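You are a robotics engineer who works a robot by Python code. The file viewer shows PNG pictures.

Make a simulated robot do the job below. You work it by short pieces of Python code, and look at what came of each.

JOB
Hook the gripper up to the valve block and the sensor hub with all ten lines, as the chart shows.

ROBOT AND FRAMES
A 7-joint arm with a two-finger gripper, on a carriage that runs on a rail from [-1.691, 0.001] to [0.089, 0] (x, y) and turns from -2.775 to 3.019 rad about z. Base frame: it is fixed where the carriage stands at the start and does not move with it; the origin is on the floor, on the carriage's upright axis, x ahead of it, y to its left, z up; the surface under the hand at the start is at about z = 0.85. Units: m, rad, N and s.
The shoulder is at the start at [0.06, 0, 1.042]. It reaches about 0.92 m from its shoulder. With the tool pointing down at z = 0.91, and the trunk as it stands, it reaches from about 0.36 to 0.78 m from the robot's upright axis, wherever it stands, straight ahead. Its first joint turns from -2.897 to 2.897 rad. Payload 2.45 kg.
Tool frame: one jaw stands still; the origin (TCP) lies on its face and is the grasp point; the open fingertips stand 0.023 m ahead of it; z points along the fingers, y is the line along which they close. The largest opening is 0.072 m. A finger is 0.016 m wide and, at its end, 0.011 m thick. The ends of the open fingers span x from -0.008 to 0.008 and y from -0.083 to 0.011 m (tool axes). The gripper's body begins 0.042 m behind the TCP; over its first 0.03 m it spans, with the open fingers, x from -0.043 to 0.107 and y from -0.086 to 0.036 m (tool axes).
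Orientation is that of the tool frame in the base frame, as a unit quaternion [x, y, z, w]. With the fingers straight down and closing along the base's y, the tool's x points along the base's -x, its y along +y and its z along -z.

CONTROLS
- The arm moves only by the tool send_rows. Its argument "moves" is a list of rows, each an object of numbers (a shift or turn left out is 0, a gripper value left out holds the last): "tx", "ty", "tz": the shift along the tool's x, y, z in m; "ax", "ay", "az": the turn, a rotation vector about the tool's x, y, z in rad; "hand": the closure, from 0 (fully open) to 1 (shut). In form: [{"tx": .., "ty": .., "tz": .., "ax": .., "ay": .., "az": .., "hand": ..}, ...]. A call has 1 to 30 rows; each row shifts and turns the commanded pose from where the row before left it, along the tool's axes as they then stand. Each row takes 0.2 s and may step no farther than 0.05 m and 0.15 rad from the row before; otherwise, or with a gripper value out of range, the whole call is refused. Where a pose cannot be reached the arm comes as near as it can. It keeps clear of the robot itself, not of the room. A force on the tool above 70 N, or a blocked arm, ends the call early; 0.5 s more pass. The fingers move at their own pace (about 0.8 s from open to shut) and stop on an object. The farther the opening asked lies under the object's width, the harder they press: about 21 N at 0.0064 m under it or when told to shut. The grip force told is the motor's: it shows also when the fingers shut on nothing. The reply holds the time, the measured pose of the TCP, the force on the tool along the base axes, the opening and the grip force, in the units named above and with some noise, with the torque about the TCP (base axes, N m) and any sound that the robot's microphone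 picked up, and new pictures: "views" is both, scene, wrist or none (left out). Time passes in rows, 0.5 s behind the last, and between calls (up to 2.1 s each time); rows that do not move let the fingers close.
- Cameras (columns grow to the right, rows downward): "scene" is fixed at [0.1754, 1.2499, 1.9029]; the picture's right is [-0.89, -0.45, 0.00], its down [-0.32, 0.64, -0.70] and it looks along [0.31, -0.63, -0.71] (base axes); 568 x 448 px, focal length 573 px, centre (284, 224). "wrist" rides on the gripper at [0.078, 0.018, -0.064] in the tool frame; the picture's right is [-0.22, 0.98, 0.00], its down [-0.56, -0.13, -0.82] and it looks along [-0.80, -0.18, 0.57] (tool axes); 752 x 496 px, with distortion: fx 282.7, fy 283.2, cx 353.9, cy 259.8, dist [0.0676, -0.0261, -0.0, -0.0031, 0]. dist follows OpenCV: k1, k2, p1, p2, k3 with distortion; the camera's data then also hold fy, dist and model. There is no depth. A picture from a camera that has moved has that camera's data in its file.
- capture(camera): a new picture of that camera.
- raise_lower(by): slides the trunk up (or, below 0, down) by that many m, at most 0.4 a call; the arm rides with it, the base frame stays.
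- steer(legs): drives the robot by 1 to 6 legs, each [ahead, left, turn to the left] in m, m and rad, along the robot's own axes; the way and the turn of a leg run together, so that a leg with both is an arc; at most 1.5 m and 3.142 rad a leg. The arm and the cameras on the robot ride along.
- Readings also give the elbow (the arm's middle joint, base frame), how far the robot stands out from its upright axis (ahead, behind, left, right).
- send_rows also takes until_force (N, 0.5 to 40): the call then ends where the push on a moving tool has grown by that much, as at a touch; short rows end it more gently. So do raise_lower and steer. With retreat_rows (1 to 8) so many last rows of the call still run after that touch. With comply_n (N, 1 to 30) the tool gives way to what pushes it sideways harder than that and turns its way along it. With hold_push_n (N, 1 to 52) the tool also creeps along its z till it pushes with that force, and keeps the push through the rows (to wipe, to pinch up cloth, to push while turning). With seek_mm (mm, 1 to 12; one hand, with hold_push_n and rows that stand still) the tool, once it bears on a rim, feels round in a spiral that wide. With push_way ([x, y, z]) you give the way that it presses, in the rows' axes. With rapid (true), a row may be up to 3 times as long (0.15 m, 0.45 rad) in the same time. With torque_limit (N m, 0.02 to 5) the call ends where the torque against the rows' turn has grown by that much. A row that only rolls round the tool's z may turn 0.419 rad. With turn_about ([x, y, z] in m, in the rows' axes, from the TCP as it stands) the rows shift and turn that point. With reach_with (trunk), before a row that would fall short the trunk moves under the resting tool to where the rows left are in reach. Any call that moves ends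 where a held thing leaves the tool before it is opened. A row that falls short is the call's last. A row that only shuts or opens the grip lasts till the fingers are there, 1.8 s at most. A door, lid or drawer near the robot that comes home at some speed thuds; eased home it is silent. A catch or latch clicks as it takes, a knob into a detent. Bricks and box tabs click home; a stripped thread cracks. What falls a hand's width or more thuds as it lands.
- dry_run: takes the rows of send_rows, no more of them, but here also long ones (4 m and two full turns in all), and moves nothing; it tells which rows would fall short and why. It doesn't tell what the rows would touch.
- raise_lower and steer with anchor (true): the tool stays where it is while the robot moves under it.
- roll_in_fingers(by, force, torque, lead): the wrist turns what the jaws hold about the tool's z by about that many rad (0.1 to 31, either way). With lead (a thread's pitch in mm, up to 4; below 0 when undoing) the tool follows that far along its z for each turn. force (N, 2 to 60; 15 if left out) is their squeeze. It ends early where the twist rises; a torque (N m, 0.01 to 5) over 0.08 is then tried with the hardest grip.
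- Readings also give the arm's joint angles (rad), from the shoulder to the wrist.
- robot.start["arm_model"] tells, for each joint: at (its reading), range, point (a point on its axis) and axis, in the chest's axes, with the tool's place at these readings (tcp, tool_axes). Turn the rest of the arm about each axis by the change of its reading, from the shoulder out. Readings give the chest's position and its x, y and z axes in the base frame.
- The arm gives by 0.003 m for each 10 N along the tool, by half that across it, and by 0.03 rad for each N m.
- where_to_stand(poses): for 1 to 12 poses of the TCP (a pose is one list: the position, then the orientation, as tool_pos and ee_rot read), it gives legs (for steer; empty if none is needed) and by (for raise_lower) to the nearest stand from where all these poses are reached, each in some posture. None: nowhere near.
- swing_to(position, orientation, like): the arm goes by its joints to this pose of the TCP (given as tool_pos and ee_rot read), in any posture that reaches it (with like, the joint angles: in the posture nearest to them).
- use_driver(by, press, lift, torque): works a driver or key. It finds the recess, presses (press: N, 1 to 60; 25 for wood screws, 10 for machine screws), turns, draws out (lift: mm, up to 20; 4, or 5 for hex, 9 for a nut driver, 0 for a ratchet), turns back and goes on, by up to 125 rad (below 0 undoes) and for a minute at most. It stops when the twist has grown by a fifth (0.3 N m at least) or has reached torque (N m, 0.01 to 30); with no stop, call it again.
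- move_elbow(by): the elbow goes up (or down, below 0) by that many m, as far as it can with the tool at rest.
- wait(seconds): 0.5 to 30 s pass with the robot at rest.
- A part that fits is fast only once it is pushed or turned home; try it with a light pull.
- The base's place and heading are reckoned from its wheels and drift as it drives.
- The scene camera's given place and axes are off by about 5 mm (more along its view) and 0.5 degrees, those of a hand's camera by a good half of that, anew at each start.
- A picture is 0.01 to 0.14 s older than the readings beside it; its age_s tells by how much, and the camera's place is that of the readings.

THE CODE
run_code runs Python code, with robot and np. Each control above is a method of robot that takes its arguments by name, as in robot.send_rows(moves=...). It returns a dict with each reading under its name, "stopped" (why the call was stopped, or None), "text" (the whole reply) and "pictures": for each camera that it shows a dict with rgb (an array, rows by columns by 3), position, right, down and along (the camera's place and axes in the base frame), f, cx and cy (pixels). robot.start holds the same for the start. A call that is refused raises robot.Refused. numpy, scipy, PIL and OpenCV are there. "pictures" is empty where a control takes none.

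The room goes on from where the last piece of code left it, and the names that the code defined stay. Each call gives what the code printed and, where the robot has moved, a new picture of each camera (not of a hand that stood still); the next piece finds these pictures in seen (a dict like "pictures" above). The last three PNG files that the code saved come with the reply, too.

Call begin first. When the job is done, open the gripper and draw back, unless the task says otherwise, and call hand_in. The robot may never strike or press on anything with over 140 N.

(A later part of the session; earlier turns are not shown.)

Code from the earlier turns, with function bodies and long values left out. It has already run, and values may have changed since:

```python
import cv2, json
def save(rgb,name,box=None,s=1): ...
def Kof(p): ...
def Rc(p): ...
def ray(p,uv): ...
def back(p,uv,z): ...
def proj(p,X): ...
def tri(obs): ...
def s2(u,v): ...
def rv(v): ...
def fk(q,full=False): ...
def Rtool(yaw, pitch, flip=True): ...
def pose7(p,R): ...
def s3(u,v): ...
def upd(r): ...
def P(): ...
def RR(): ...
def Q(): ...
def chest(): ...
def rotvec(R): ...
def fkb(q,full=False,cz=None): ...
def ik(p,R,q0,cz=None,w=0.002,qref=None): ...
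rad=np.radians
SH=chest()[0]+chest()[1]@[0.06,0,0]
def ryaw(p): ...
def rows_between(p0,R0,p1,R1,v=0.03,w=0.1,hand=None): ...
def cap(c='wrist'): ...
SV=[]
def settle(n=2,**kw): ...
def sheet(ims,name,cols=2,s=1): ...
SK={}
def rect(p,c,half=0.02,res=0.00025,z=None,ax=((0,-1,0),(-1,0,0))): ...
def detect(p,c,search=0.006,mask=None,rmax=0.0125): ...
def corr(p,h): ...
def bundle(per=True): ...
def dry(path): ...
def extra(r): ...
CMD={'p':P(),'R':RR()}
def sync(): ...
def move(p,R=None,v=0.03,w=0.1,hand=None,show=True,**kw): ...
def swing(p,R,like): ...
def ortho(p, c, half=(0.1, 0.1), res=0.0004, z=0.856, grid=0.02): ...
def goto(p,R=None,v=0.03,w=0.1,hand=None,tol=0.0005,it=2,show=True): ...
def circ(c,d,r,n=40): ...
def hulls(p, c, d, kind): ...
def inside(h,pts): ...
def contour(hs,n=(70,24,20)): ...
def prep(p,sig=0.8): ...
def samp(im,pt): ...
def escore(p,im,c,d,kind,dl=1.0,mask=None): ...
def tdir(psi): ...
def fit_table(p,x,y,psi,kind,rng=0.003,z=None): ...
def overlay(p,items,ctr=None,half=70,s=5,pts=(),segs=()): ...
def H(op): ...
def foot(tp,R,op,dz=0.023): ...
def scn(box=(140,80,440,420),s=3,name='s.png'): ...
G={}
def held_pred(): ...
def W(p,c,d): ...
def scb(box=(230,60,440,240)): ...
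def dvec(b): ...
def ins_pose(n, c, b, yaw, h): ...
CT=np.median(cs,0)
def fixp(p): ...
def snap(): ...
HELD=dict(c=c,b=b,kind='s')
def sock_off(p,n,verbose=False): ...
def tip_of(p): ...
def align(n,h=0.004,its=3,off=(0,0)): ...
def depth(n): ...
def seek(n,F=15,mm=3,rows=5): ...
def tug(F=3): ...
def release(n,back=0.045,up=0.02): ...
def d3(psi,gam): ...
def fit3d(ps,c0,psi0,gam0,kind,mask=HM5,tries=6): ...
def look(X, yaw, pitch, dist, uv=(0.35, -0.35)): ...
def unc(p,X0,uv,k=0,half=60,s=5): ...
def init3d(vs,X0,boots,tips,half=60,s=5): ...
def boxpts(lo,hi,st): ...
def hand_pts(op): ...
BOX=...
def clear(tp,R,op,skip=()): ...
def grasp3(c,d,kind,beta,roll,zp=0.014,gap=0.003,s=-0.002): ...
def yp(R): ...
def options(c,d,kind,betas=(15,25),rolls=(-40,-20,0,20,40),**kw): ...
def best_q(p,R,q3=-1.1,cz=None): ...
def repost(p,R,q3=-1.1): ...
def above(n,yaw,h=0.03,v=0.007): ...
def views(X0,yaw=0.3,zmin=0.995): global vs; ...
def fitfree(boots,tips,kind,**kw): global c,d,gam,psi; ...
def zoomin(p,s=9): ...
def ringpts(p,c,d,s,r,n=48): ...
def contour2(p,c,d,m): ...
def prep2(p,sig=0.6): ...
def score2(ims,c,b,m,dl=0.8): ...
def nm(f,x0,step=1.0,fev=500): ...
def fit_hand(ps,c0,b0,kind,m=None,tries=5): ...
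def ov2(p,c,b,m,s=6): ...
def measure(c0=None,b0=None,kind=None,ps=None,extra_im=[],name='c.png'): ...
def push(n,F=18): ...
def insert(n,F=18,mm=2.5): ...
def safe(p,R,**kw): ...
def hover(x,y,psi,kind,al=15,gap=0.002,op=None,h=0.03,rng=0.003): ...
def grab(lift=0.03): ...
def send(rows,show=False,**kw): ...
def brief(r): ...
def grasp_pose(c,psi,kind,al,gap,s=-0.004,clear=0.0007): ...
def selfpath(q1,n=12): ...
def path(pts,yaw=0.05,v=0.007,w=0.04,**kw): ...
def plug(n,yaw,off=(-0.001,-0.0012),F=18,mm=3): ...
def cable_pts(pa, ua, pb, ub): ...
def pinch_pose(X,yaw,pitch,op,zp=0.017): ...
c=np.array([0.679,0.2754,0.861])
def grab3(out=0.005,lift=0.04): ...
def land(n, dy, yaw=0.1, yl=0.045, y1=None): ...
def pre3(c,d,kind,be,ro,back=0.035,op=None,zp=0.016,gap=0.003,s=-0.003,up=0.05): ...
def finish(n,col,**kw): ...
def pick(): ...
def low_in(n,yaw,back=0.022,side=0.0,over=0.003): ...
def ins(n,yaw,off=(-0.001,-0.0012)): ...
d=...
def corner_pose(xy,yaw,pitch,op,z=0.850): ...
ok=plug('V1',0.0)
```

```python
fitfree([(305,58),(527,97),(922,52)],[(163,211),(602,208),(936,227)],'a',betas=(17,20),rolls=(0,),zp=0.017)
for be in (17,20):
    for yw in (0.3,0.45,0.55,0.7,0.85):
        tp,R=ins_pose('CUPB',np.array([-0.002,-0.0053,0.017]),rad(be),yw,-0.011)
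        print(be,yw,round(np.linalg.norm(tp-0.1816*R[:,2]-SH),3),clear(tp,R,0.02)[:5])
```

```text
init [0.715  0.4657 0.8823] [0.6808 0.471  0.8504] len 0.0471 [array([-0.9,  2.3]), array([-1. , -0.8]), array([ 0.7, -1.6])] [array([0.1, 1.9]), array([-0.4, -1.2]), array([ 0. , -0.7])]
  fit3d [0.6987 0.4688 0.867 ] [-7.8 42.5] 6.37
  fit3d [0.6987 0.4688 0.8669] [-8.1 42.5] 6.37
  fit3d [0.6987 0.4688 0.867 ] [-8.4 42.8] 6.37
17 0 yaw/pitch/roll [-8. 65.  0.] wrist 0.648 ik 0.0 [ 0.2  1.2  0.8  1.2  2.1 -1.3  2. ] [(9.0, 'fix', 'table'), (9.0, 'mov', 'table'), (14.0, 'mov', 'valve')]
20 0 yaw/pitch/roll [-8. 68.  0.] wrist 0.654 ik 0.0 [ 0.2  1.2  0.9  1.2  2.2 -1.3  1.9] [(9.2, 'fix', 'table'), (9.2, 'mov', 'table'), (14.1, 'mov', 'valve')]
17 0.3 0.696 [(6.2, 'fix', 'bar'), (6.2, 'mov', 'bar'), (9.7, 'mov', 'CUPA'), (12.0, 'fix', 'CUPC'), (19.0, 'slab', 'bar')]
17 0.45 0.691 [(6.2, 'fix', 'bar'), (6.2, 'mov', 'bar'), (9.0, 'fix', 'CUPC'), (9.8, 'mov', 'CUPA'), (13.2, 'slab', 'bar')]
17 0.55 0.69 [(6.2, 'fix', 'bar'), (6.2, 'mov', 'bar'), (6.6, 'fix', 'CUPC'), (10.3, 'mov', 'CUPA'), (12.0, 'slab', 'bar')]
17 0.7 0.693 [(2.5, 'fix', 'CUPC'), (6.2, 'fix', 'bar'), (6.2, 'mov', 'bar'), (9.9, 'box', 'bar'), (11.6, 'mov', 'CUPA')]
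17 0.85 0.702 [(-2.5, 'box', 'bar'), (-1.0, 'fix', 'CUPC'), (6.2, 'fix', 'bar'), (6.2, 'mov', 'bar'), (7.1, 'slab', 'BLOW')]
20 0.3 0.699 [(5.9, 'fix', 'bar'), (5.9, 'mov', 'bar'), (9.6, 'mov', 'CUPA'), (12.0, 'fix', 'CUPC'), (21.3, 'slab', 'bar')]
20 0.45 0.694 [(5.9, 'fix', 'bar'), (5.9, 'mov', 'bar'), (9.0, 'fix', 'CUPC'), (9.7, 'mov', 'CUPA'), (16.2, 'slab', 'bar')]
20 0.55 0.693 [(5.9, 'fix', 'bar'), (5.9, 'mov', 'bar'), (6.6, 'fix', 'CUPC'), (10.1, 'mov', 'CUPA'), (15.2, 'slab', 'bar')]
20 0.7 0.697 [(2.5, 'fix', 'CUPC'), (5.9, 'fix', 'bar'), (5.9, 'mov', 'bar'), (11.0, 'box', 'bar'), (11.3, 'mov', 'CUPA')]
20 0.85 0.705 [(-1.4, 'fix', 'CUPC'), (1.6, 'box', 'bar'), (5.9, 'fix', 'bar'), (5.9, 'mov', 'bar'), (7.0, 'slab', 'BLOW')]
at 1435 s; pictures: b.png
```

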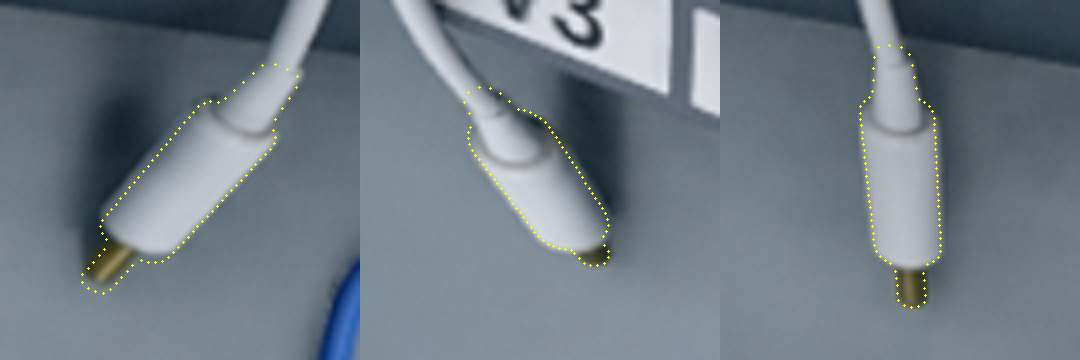

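```python
c=c+[0,0,0.001]
p=pre3(c,d,'a',19,0,zp=0.017)
```

```text
[-8. 67.  0.] [(10.8, 'fix', 'table'), (10.8, 'mov', 'table'), (13.2, 'mov', 'valve'), (17.5, 'fix', 'valve')]
p [0.6802, 0.4623, 0.9166] F [0.2, -0.6, -0.2] op 0.021 q [ 0.2   1.11  0.78  1.21  2.25 -1.25  1.9 ] 
   err mm [ 1.1  0.5 -1.1] rot [ 0.003 -0.004 -0.   ]
at 1440 s; pictures: scene, wrist, a.png
```

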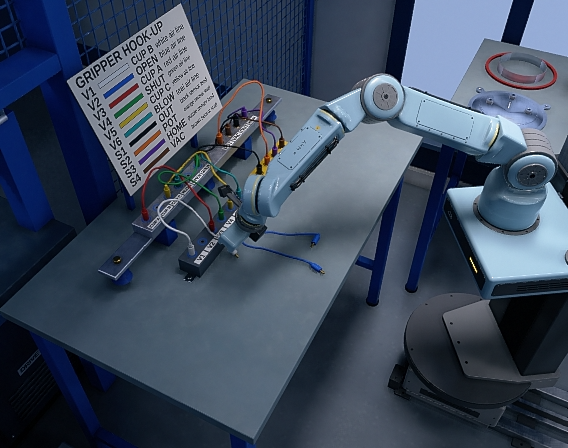

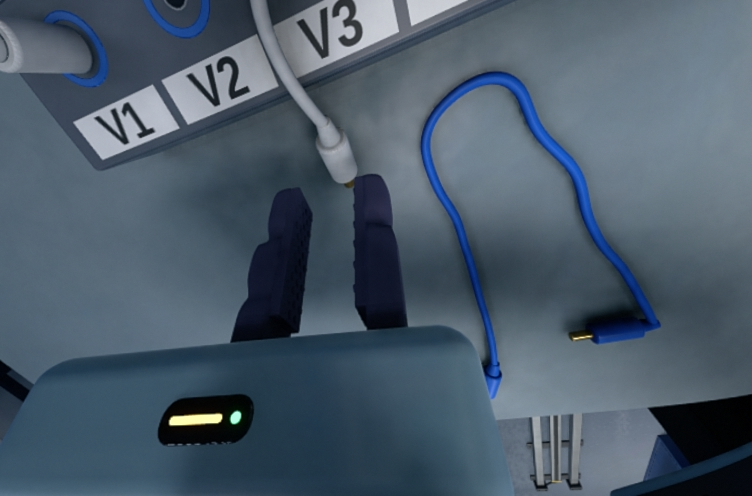

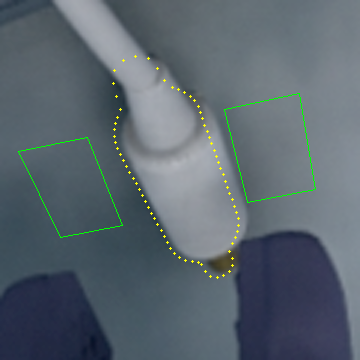

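```python
G['tp']=G['tp']+G['R'][:,1]*0.0013
ok=grab3();print(ok)
save(cap('scene')['rgb'],'a.png',(110,130,300,320),4)
```

```text
reach err (tool axes) mm [-0.7  0.1 -0.2]
opening 0.0129 20.5
in hand [ 0.1 -5.1 13.6] 19.2 score 4.32 prior [-1.3 -5.4 15.5] 19.0 tip [-23.5  -5.1  21.9]
True
at 1445 s; pictures: scene, wrist, c.png, a.png
```

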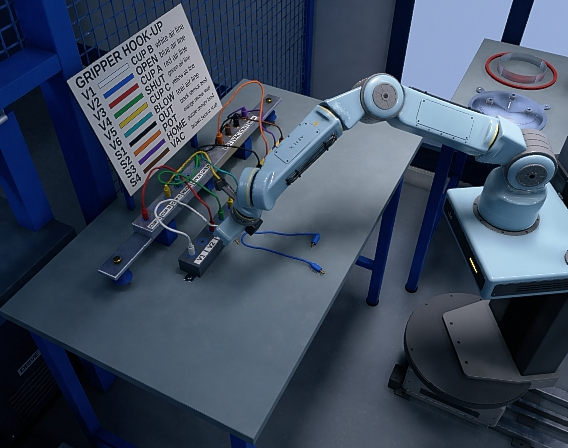

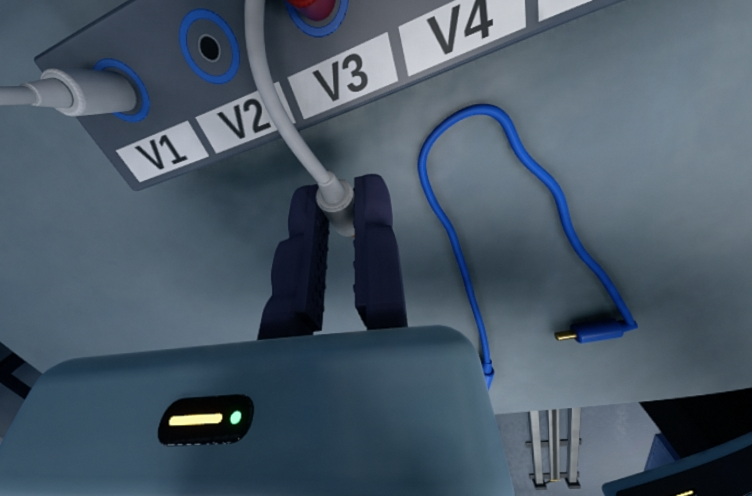

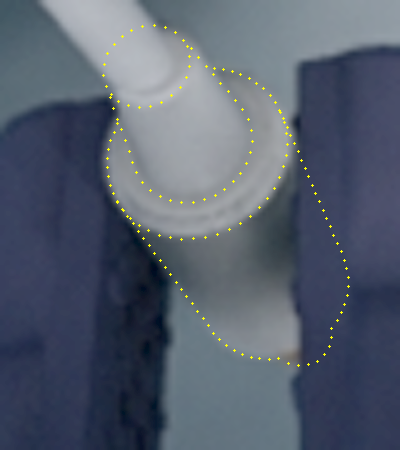

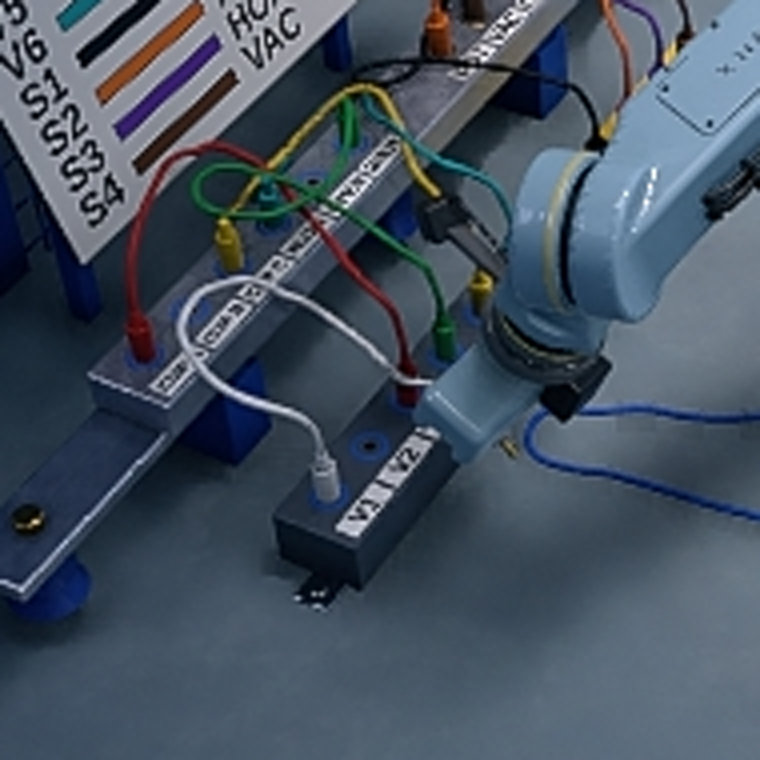

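```python
bd=19;ims=[];ws=[]
for pt in [([0.67,0.47,1.0],45,0.1),([0.72,0.47,1.08],bd,0.3),([0.80,0.48,1.08],bd,0.3)]:
    ok=path([pt],until_force=4);ims.append(scb((100,110,300,290)));ws.append(cv2.resize(snap()['rgb'],(500,330)))
    if not ok:break
sheet([cv2.resize(i,None,fx=2.5,fy=2.5,interpolation=cv2.INTER_CUBIC) for i in ims],'a.png',cols=3)
```

```text
p [0.6706, 0.4706, 0.9986] F [0.5, 0.3, -1.0] op 0.0129 q [ 0.19  0.9   0.72  1.48  1.81 -1.08  2.06] 
p [0.7216, 0.4699, 1.0798] F [0.1, 0.3, 0.0] op 0.0129 q [ 0.26  0.84  0.7   1.55  1.14 -0.98  2.33] 
p [0.8013, 0.4789, 1.0805] F [0.6, -0.1, -0.7] op 0.0129 q [ 0.24  0.98  0.66  1.21  1.19 -0.79  2.05]
at 1456 s; pictures: scene, wrist, a.png
```

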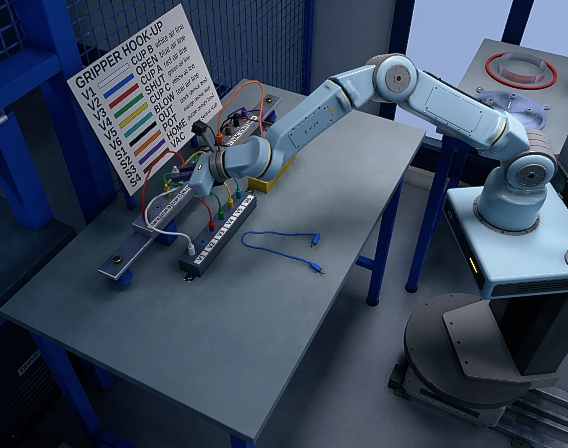

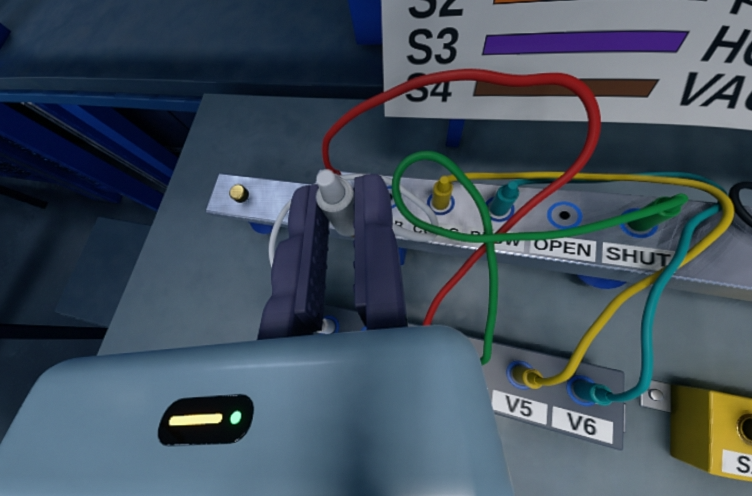

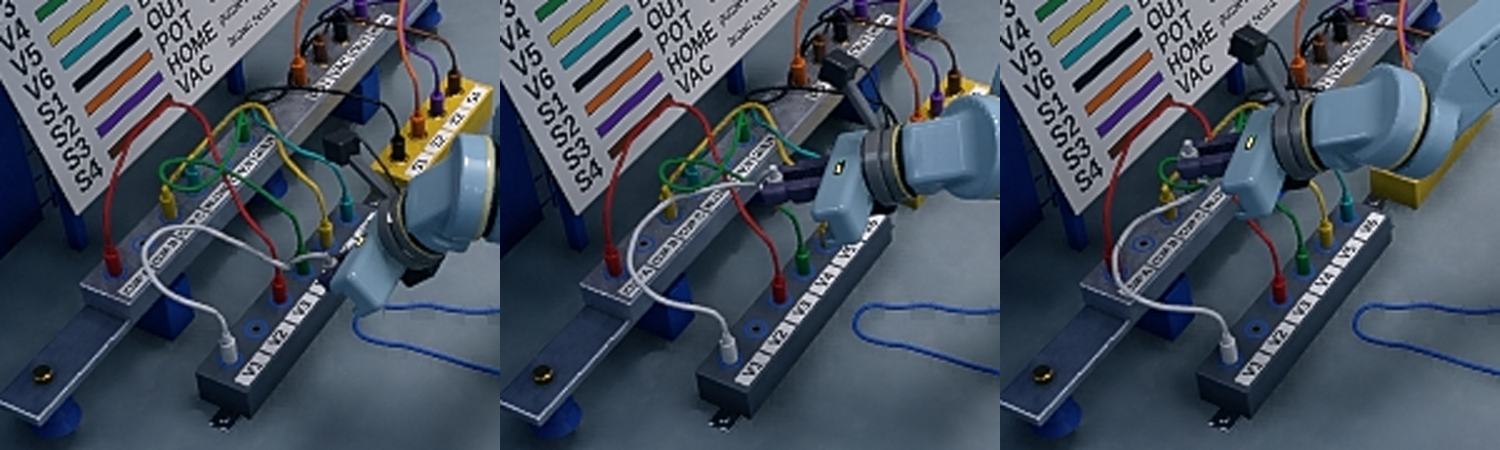

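```python
ims=[];ws=[]
for pt in [([0.84,0.495,1.06],bd,0.3),([0.868,0.488,1.035],bd,0.3)]:
    ok=path([pt],until_force=4);ims.append(scb((100,110,300,290)));ws.append(snap()['rgb'][60:360,150:550])
    if not ok:break
sheet([cv2.resize(i,None,fx=3,fy=3,interpolation=cv2.INTER_CUBIC) for i in ims],'a.png',cols=2)
sheet([cv2.resize(i,None,fx=1.5,fy=1.5,interpolation=cv2.INTER_CUBIC) for i in ws],'b.png',cols=2)
```

```text
p [0.8416, 0.4948, 1.0596] F [-0.5, -0.6, 0.3] op 0.0129 q [ 0.19  1.11  0.64  0.96  1.24 -0.7   1.88] 
p [0.8697, 0.4878, 1.0338] F [-0.6, 0.3, 0.5] op 0.0129 q [ 0.18  1.2   0.62  0.83  1.25 -0.63  1.79]
at 1460 s; pictures: scene, wrist, a.png, b.png
```

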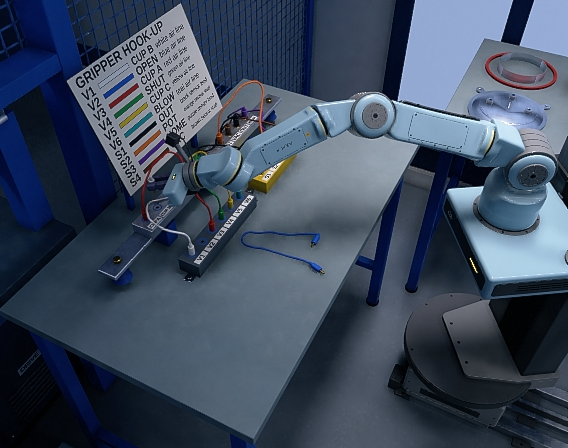

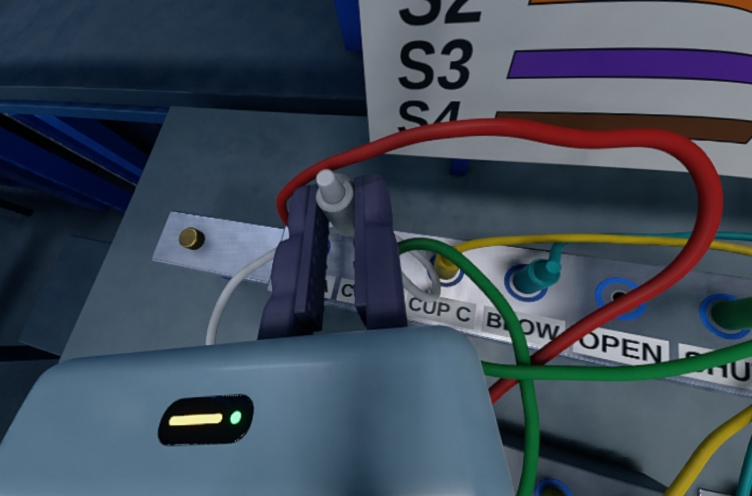

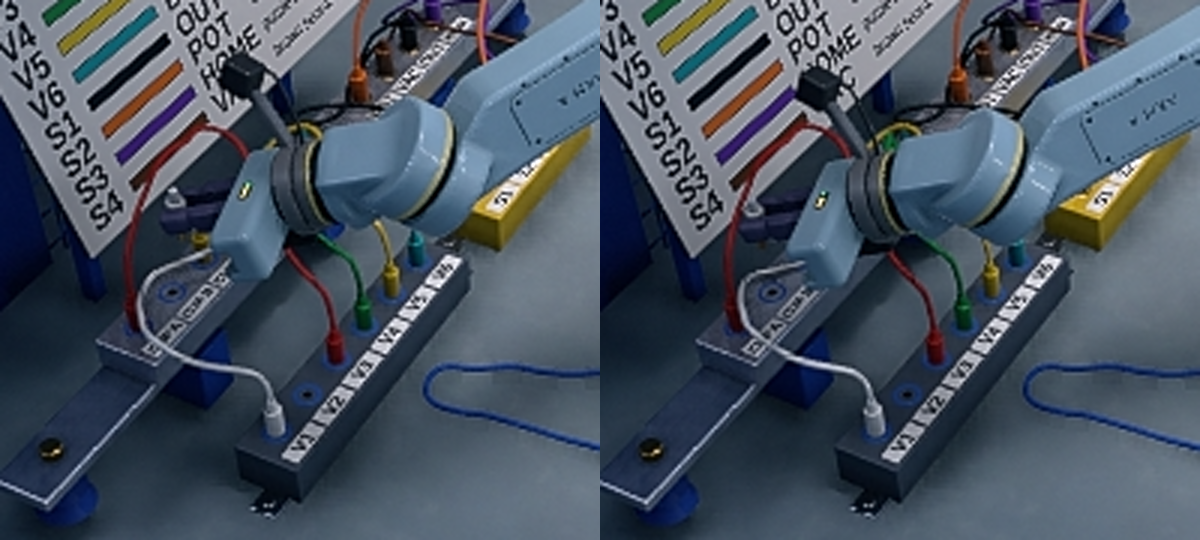

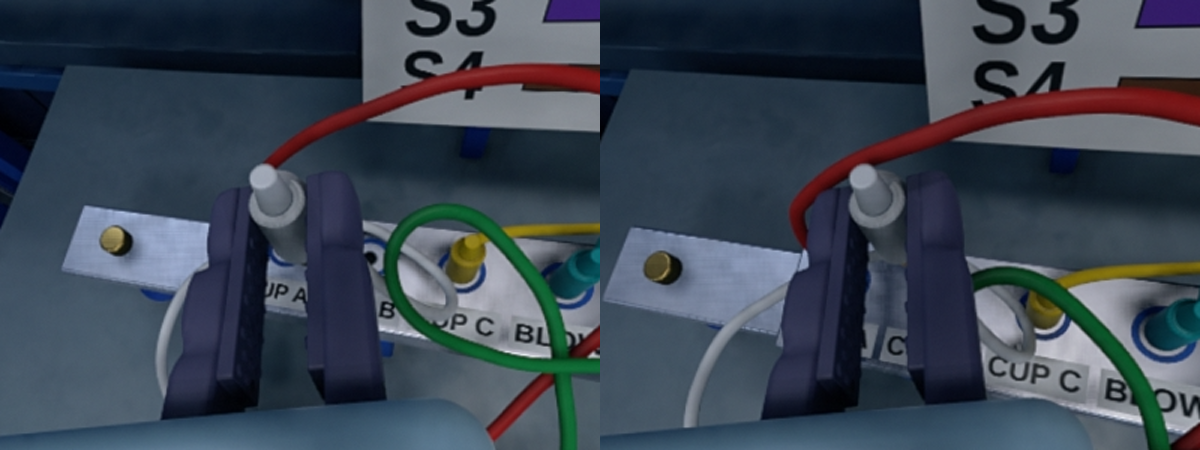

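```python
ims=[];ws=[]
path([([0.84,0.495,1.06],bd,0.3),([0.72,0.47,1.08],bd,0.3)],until_force=4)
for pt in [([0.68,0.34,1.04],bd,0.2),([0.79,0.33,1.10],bd,0.2),([0.855,0.39,1.13],bd,0.25)]:
    ok=path([pt],until_force=4);ims.append(scb((100,80,300,290)));ws.append(cv2.resize(snap()['rgb'],(500,330)))
    if not ok:break
sheet([cv2.resize(i,None,fx=2.5,fy=2.5,interpolation=cv2.INTER_CUBIC) for i in ims],'a.png',cols=3)
sheet(ws,'b.png',cols=3)
```

```text
p [0.7216, 0.4698, 1.0796] F [-0.1, 0.0, -1.1] op 0.0129 q [ 0.26  0.84  0.68  1.55  1.14 -0.97  2.34] 
p [0.6805, 0.3383, 1.0393] F [-0.2, 0.4, -0.5] op 0.0129 q [ 0.46  0.72  0.69  1.99  1.   -1.17  2.74] 
p [0.793, 0.3282, 1.0994] F [0.1, -0.5, -0.8] op 0.0129 q [ 0.49  0.76  0.63  1.61  1.01 -0.79  2.36] 
p [0.8566, 0.3862, 1.1297] F [0.5, 0.7, -0.2] op 0.0129 q [ 0.36  0.9   0.58  1.18  1.26 -0.6   1.91]
at 1484 s; pictures: scene, wrist, a.png, b.png
```

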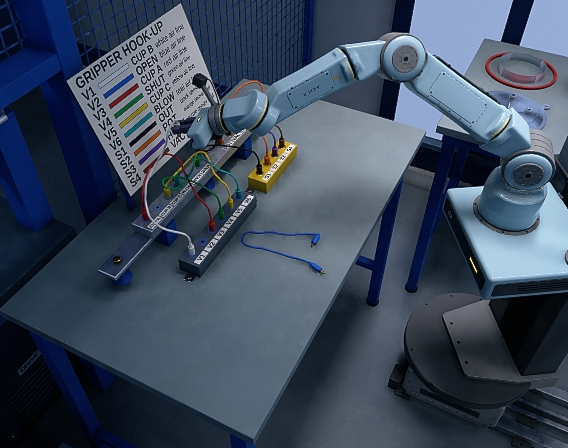

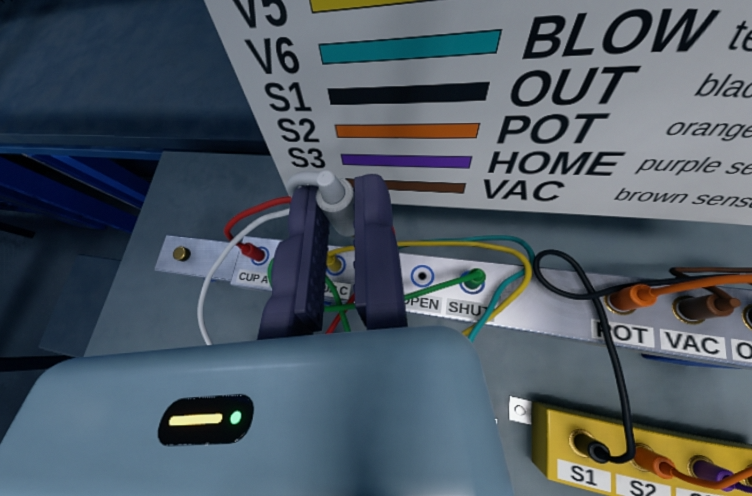

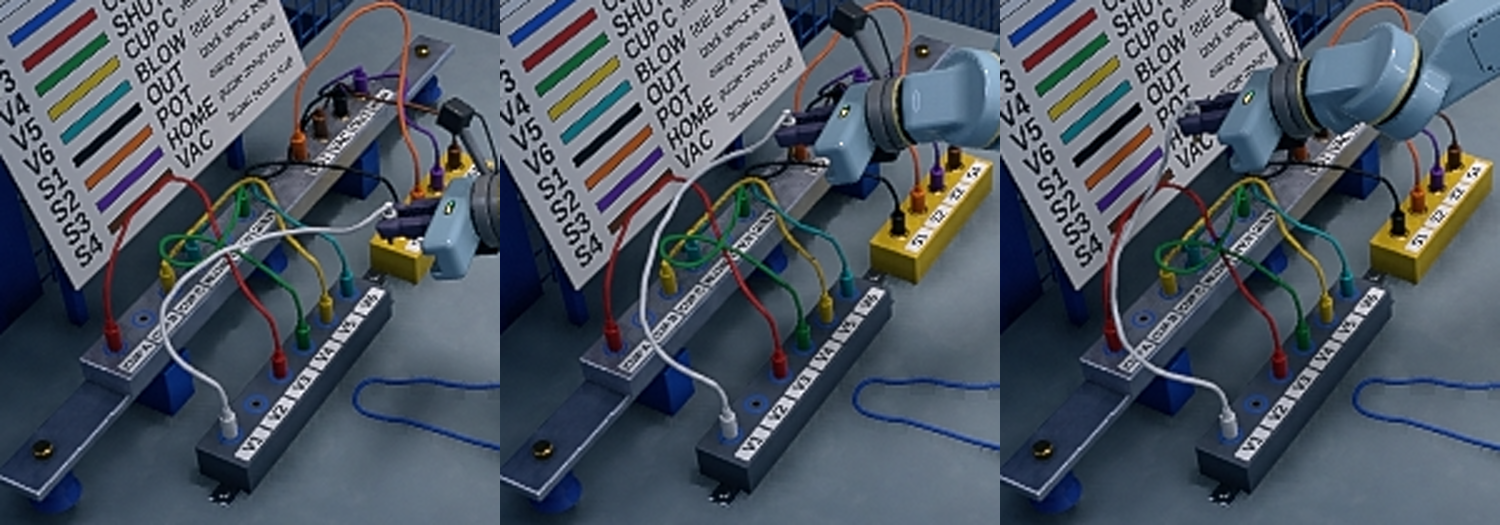

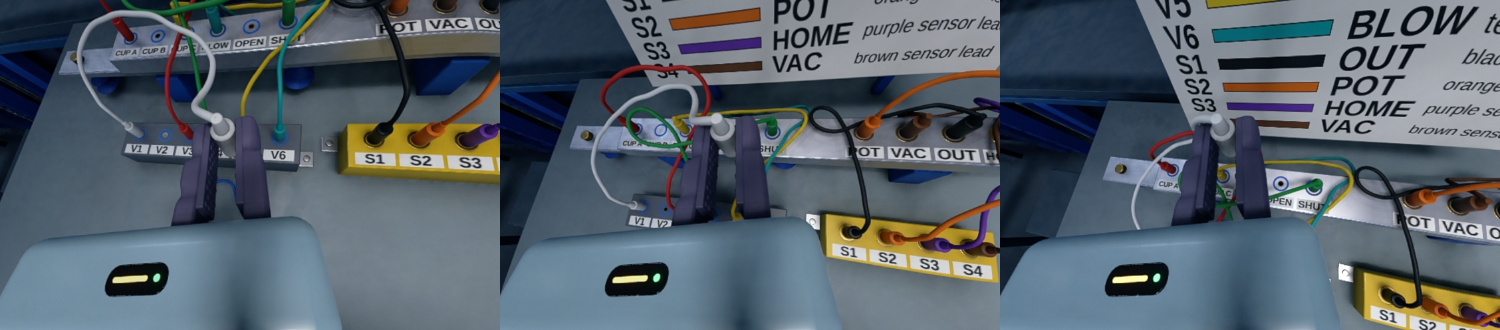

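```python
ims=[];ws=[]
for pt in [([0.865,0.43,1.10],bd,0.15),([0.868,0.465,1.07],bd,0.15),([0.868,0.487,1.04],bd,0.15)]:
    ok=path([pt],v=0.005,until_force=4);ims.append(scb((100,100,280,280)));ws.append(snap()['rgb'][60:360,150:550])
    if not ok:break
sheet([cv2.resize(i,None,fx=2.8,fy=2.8,interpolation=cv2.INTER_CUBIC) for i in ims],'a.png',cols=3)
sheet([cv2.resize(i,None,fx=1.25,fy=1.25,interpolation=cv2.INTER_CUBIC) for i in ws],'b.png',cols=3)
```

```text
p [0.8672, 0.4276, 1.0993] F [0.0, -0.3, -0.1] op 0.0129 q [ 0.23  1.02  0.55  0.99  1.4  -0.74  1.87] 
p [0.8687, 0.4631, 1.07] F [0.2, 0.7, 0.1] op 0.0129 q [ 0.16  1.13  0.55  0.84  1.43 -0.76  1.82] 
p [0.8691, 0.484, 1.0393] F [0.0, -0.2, -0.4] op 0.0129 q [ 0.11  1.21  0.54  0.74  1.42 -0.77  1.82]
at 1491 s; pictures: scene, wrist, a.png, b.png
```

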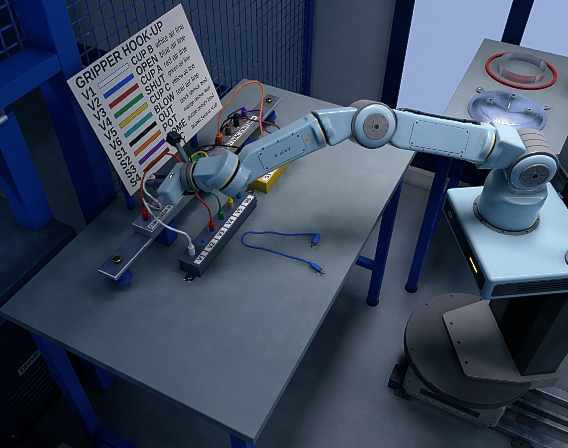

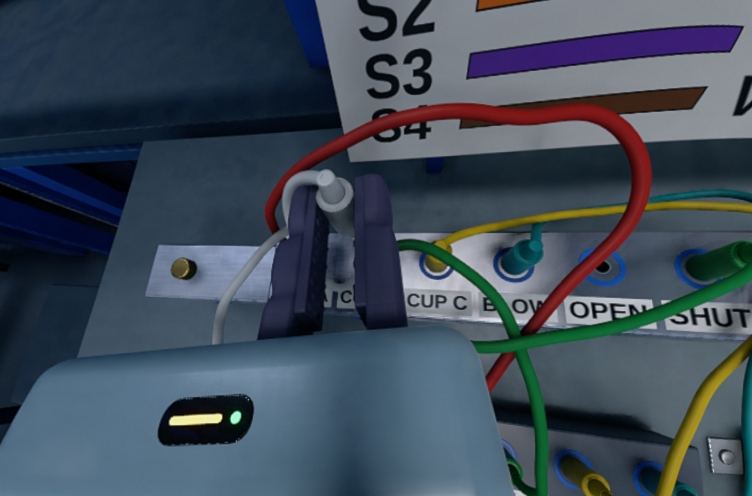

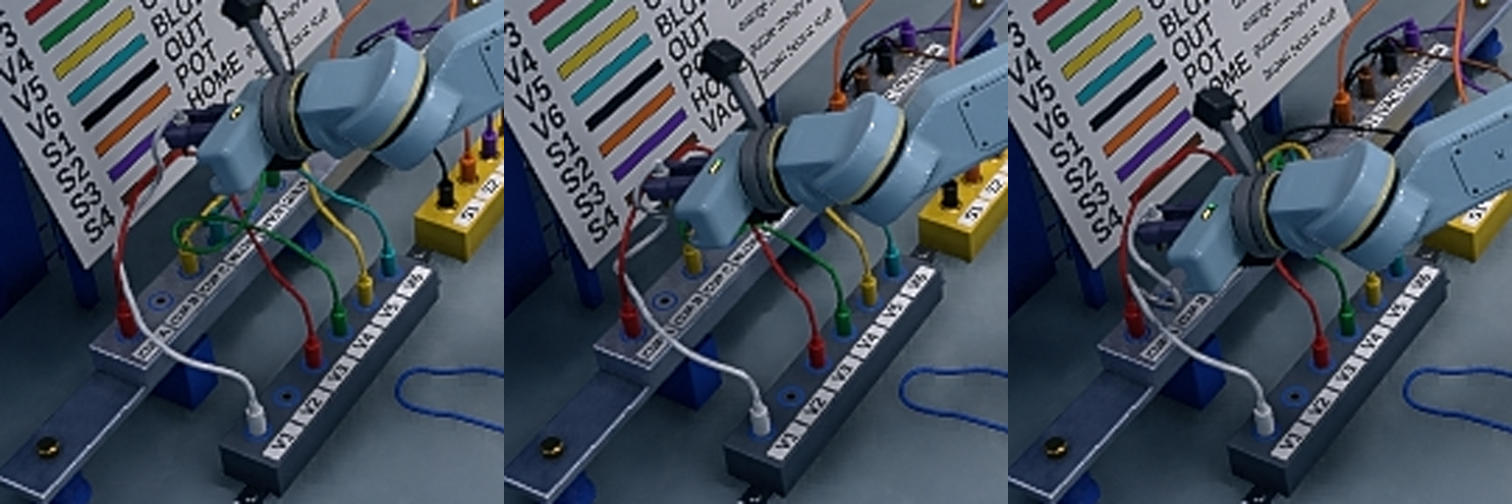

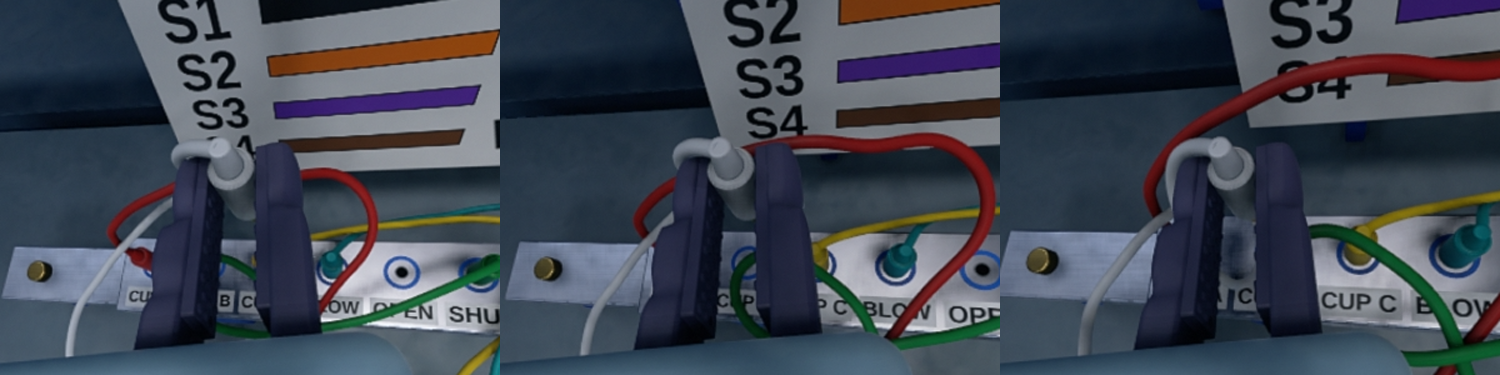

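```python
a=np.mean([cap('scene')['rgb'].astype(float) for i in range(4)],0).astype(np.uint8);sS=cap('scene')
save(a,'a.png',(125,150,215,260),9)
p=snap();save(overlay(p,[],ctr=np.array([345,250]),half=100,s=4,pts=[SK['CUPB'],SK['CUPA']]),'b.png')
print(proj(sS,SK['CUPB']),BOX)
```

```text
[161.4705 206.7686] {'table': ([0.43, -0.24, 0.7], [1.08, 0.865, 0.85]), 'hub': ([0.727, 0.052, 0.8], [0.785, 0.236, 0.8895]), 'valve': ([0.727, 0.294, 0.8], [0.785, 0.566, 0.8895]), 'bar': ([0.851, 0.052, 0.93], [0.905, 0.566, 0.9495]), 'ext': ([0.843, -0.05, 0.85], [0.885, 0.67, 0.93]), 'chart': ([0.97, 0.03, 0.85], [1.1, 0.6, 1.4])}
at 1491 s; pictures: a.png, b.png
```

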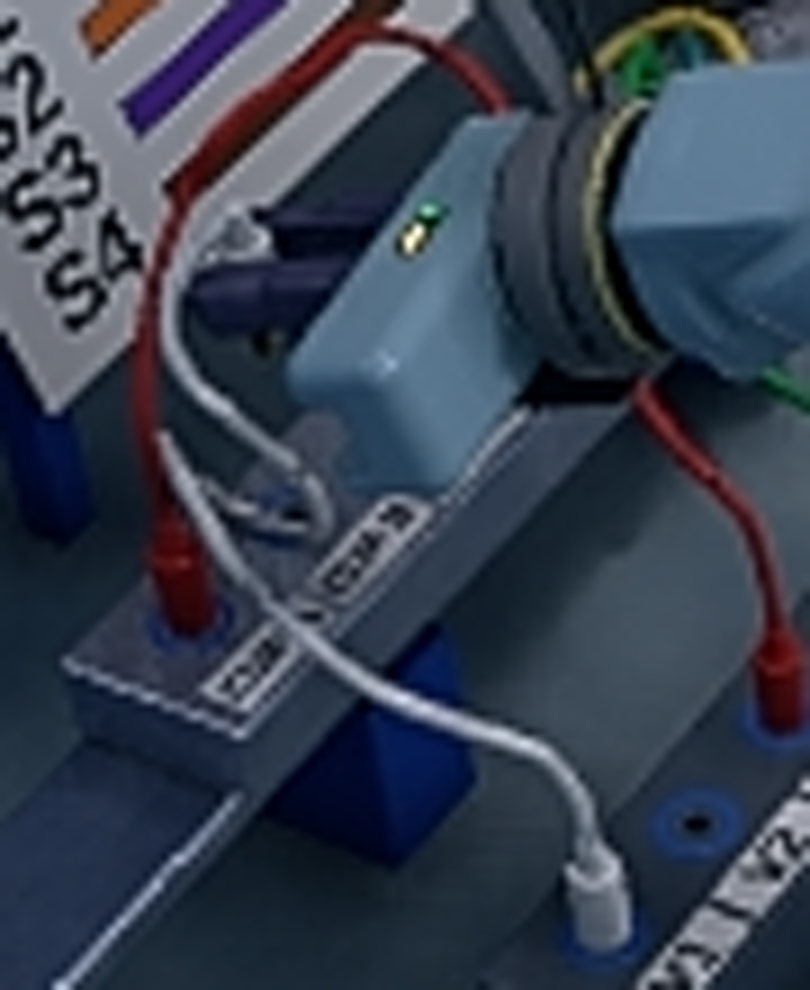

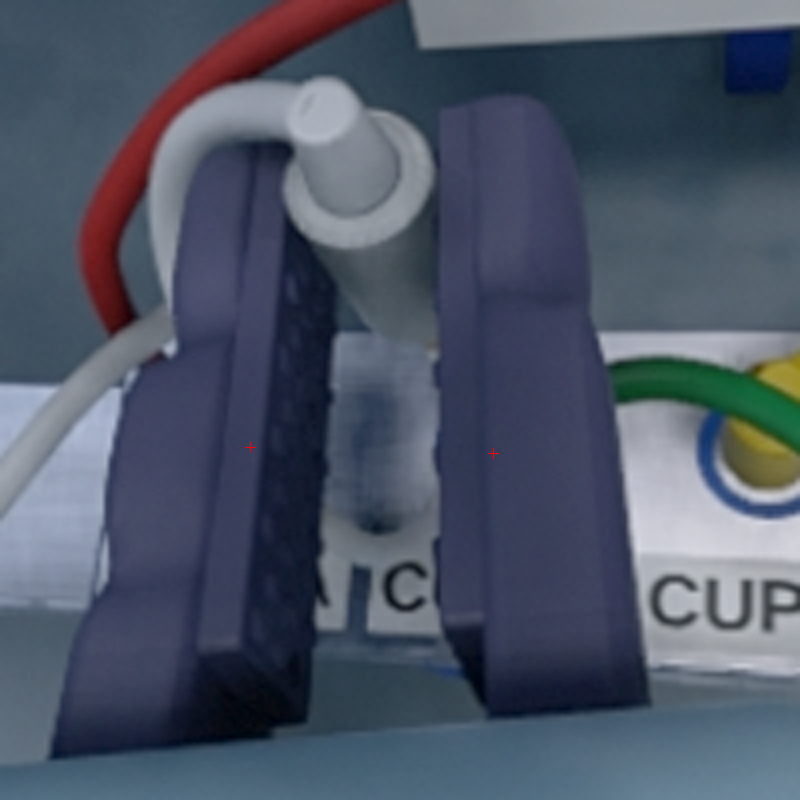

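```python
ims=[];ws=[]
for pt in [([0.835,0.485,1.035],bd,0.15),([0.835,0.485,1.005],bd,0.15),([0.868,0.487,1.003],bd,0.15)]:
    ok=path([pt],v=0.004,until_force=4);ims.append(scb((115,140,235,270)));ws.append(snap()['rgb'][60:360,150:550])
    if not ok:break
sheet([cv2.resize(i,None,fx=4.2,fy=4.2,interpolation=cv2.INTER_CUBIC) for i in ims],'a.png',cols=3)
sheet([cv2.resize(i,None,fx=1.25,fy=1.25,interpolation=cv2.INTER_CUBIC) for i in ws],'b.png',cols=3)
```

```text
p [0.8369, 0.482, 1.0358] F [0.2, 0.2, 0.1] op 0.0129 q [ 0.12  1.11  0.5   0.98  1.34 -0.84  2.06] 
p [0.8372, 0.4823, 1.0053] F [0.2, -0.4, 0.1] op 0.0129 q [ 0.11  1.15  0.48  0.99  1.28 -0.85  2.13] 
p [0.8708, 0.4845, 1.0033] F [0.0, -0.2, 0.3] op 0.0129 q [ 0.1   1.24  0.5   0.76  1.36 -0.77  1.92]
at 1498 s; pictures: scene, wrist, a.png, b.png
```

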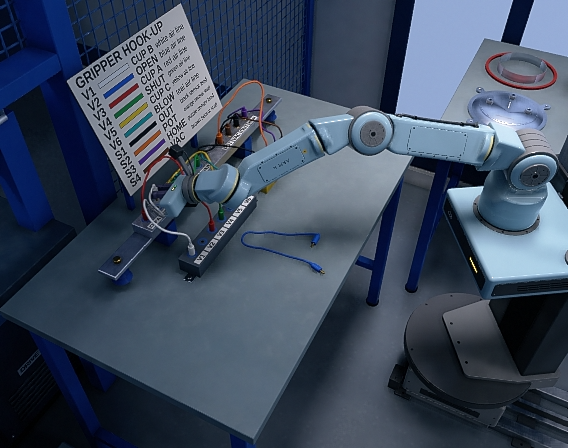

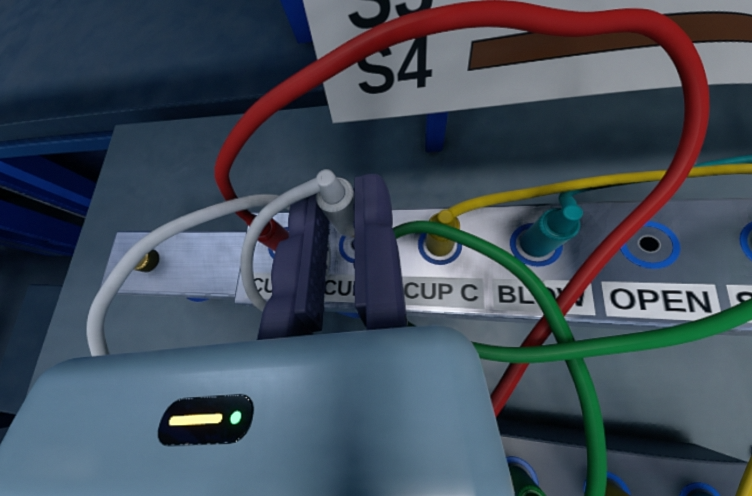

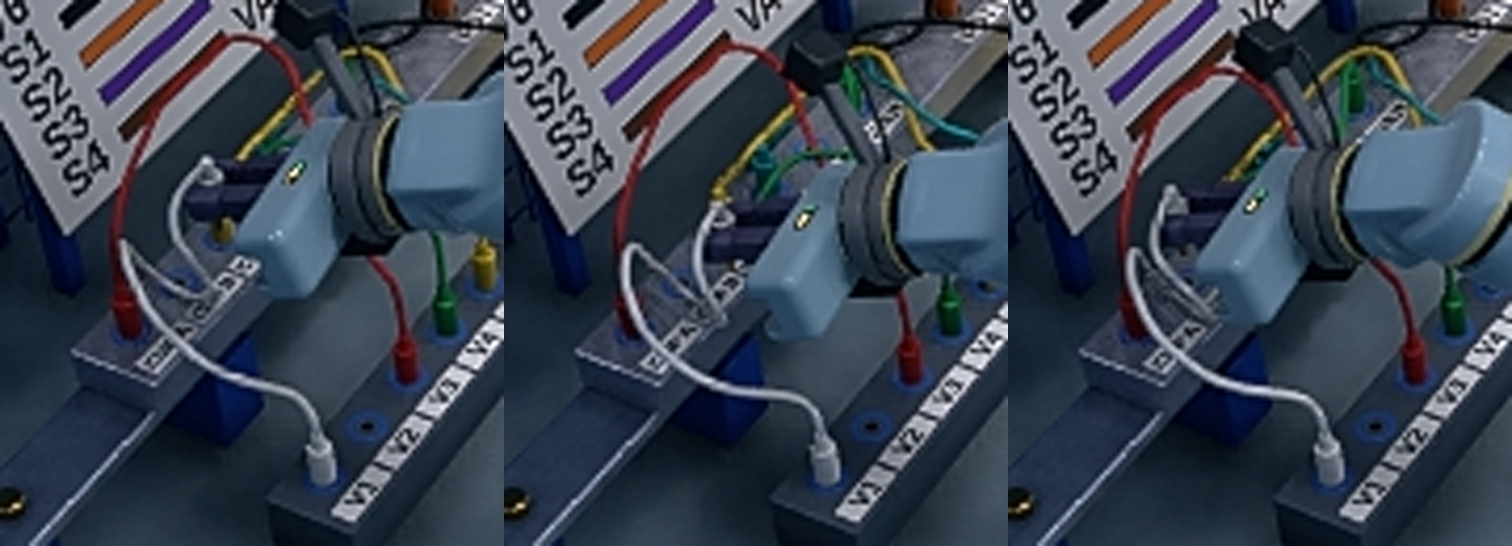

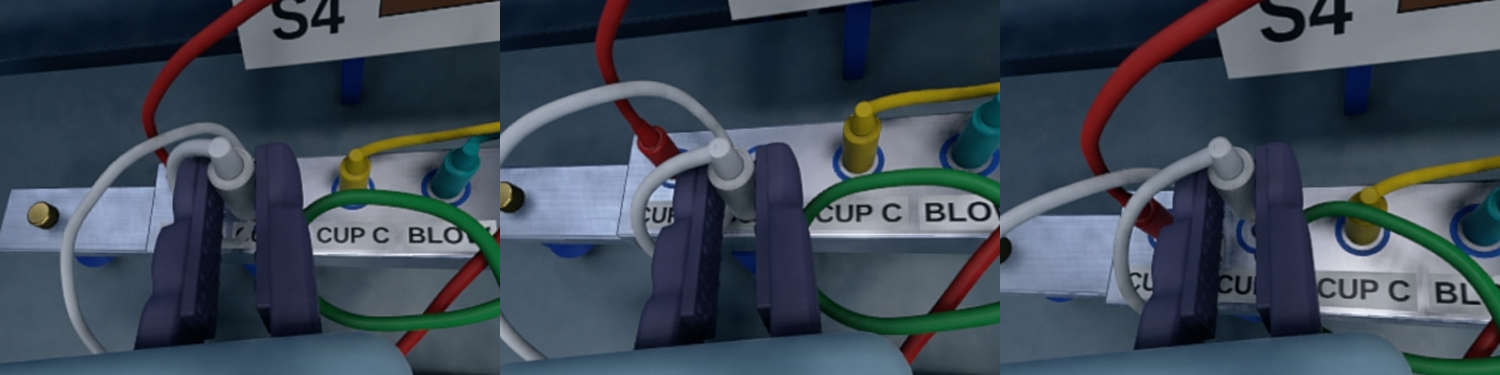

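```python
measure()
c_=HELD['c'];u=(c_-CT)/np.linalg.norm(c_-CT);k=np.clip((-0.00535-c_[1])/u[1],0,0.002);HELD['c']=c_+k*u;print(HELD,k)
tp,R=ins_pose('CUPB',HELD['c'],HELD['b'],0.15,0.010);print(dry([(tp,R),(tp+[0,0,-0.024],R)]),clear(tp+[0,0,-0.021],R,0.02)[:4])
move(tp,R,v=0.004,until_force=4)
o=(rv([0,0,0.15])@[-0.001,-0.0012,0])[:2]
p=align('CUPB',h=0.007,its=3,off=o);depth('CUPB')
save(SV[-1]['rgb'],'b.png',(250,160,480,330),4)
```

```text
in hand [ 0.3 -4.9 13.9] 19.6 score 5.25 prior [ 0.1 -5.1 13.6] 19.2 tip [-23.2  -4.9  22.3]
{'c': array([-0.001 , -0.0053,  0.0154]), 'b': np.float64(0.34271864382975803), 'kind': 'a'} 0.002
every row is in reach [(4.5, 'fix', 'bar'), (4.5, 'mov', 'bar'), (8.4, 'mov', 'CUPA'), (14.2, 'fix', 'CUPC')]
p [0.8727, 0.4859, 0.9925] F [0.0, 0.8, 0.2] op 0.0129 q [ 0.09  1.28  0.5   0.73  1.37 -0.76  1.9 ] 
   err mm [ 2.4 -2.4  2.1] rot [-0.007  0.001  0.003]
align CUPB e mm [-2.7  0.6 -4.8] tilt [0.  0.2 0. ] rings 1 [ 1.7 -0.7  0. ]
align CUPB e mm [ 0.5 -0.2  1.3] tilt [0.1 0.3 0. ] rings 1 [-0.  -1.2  0. ]
align CUPB e mm [ 0.3  0.6 -0.4] tilt [-0.3 -0.4 -0. ] rings 1 [-0.2 -1.2  0. ]
   tip rel mm [1.7 1.4 7.4] F [0.1, -0.1, 0.7] op 0.0129
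at 1501 s; pictures: scene, wrist, c.png, b.png
```

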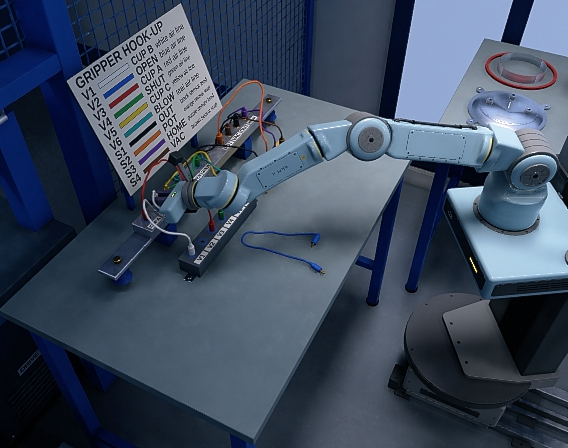

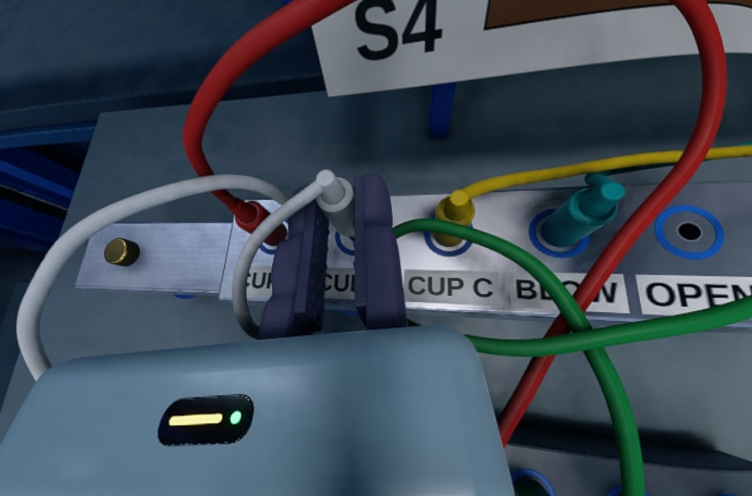

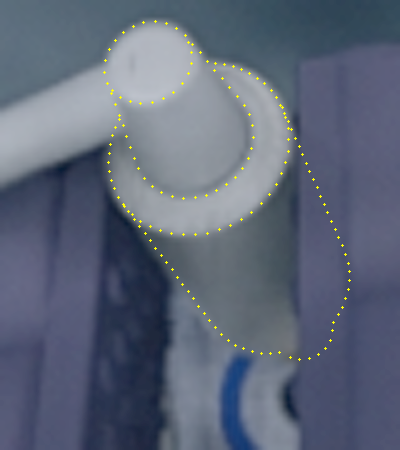

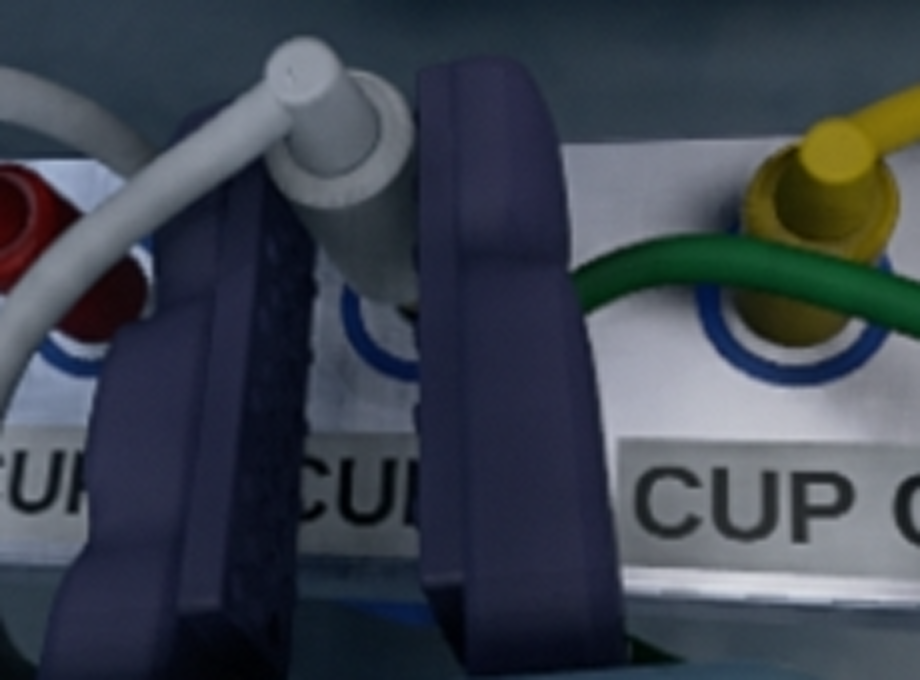

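```python
ps=[snap() for i in range(5)]
tips=np.array([tip_of(p)[0] for p in ps]);print(((tips-SK['CUPB'])*1000).round(1))
def ringpts(X,r): a=np.linspace(0,2*np.pi,48);return X+r*np.c_[np.cos(a),np.sin(a),0*a]
p=ps[-1];tip,dd=tip_of(p)
save(overlay(p,[],ctr=np.array([400,240]),half=75,s=6,segs=[ringpts(SK['CUPB'],0.0103),ringpts(SK['CUPC'],0.0103),ringpts(SK['CUPB'],0.0035)],pts=[tip,np.r_[tip[:2],0.9494]]),'b.png')
```

```text
[[1.6 0.2 7.4]
 [1.6 0.2 7.4]
 [1.6 0.2 7.4]
 [1.6 0.2 7.4]
 [1.6 0.2 7.4]]
at 1501 s; pictures: b.png
```

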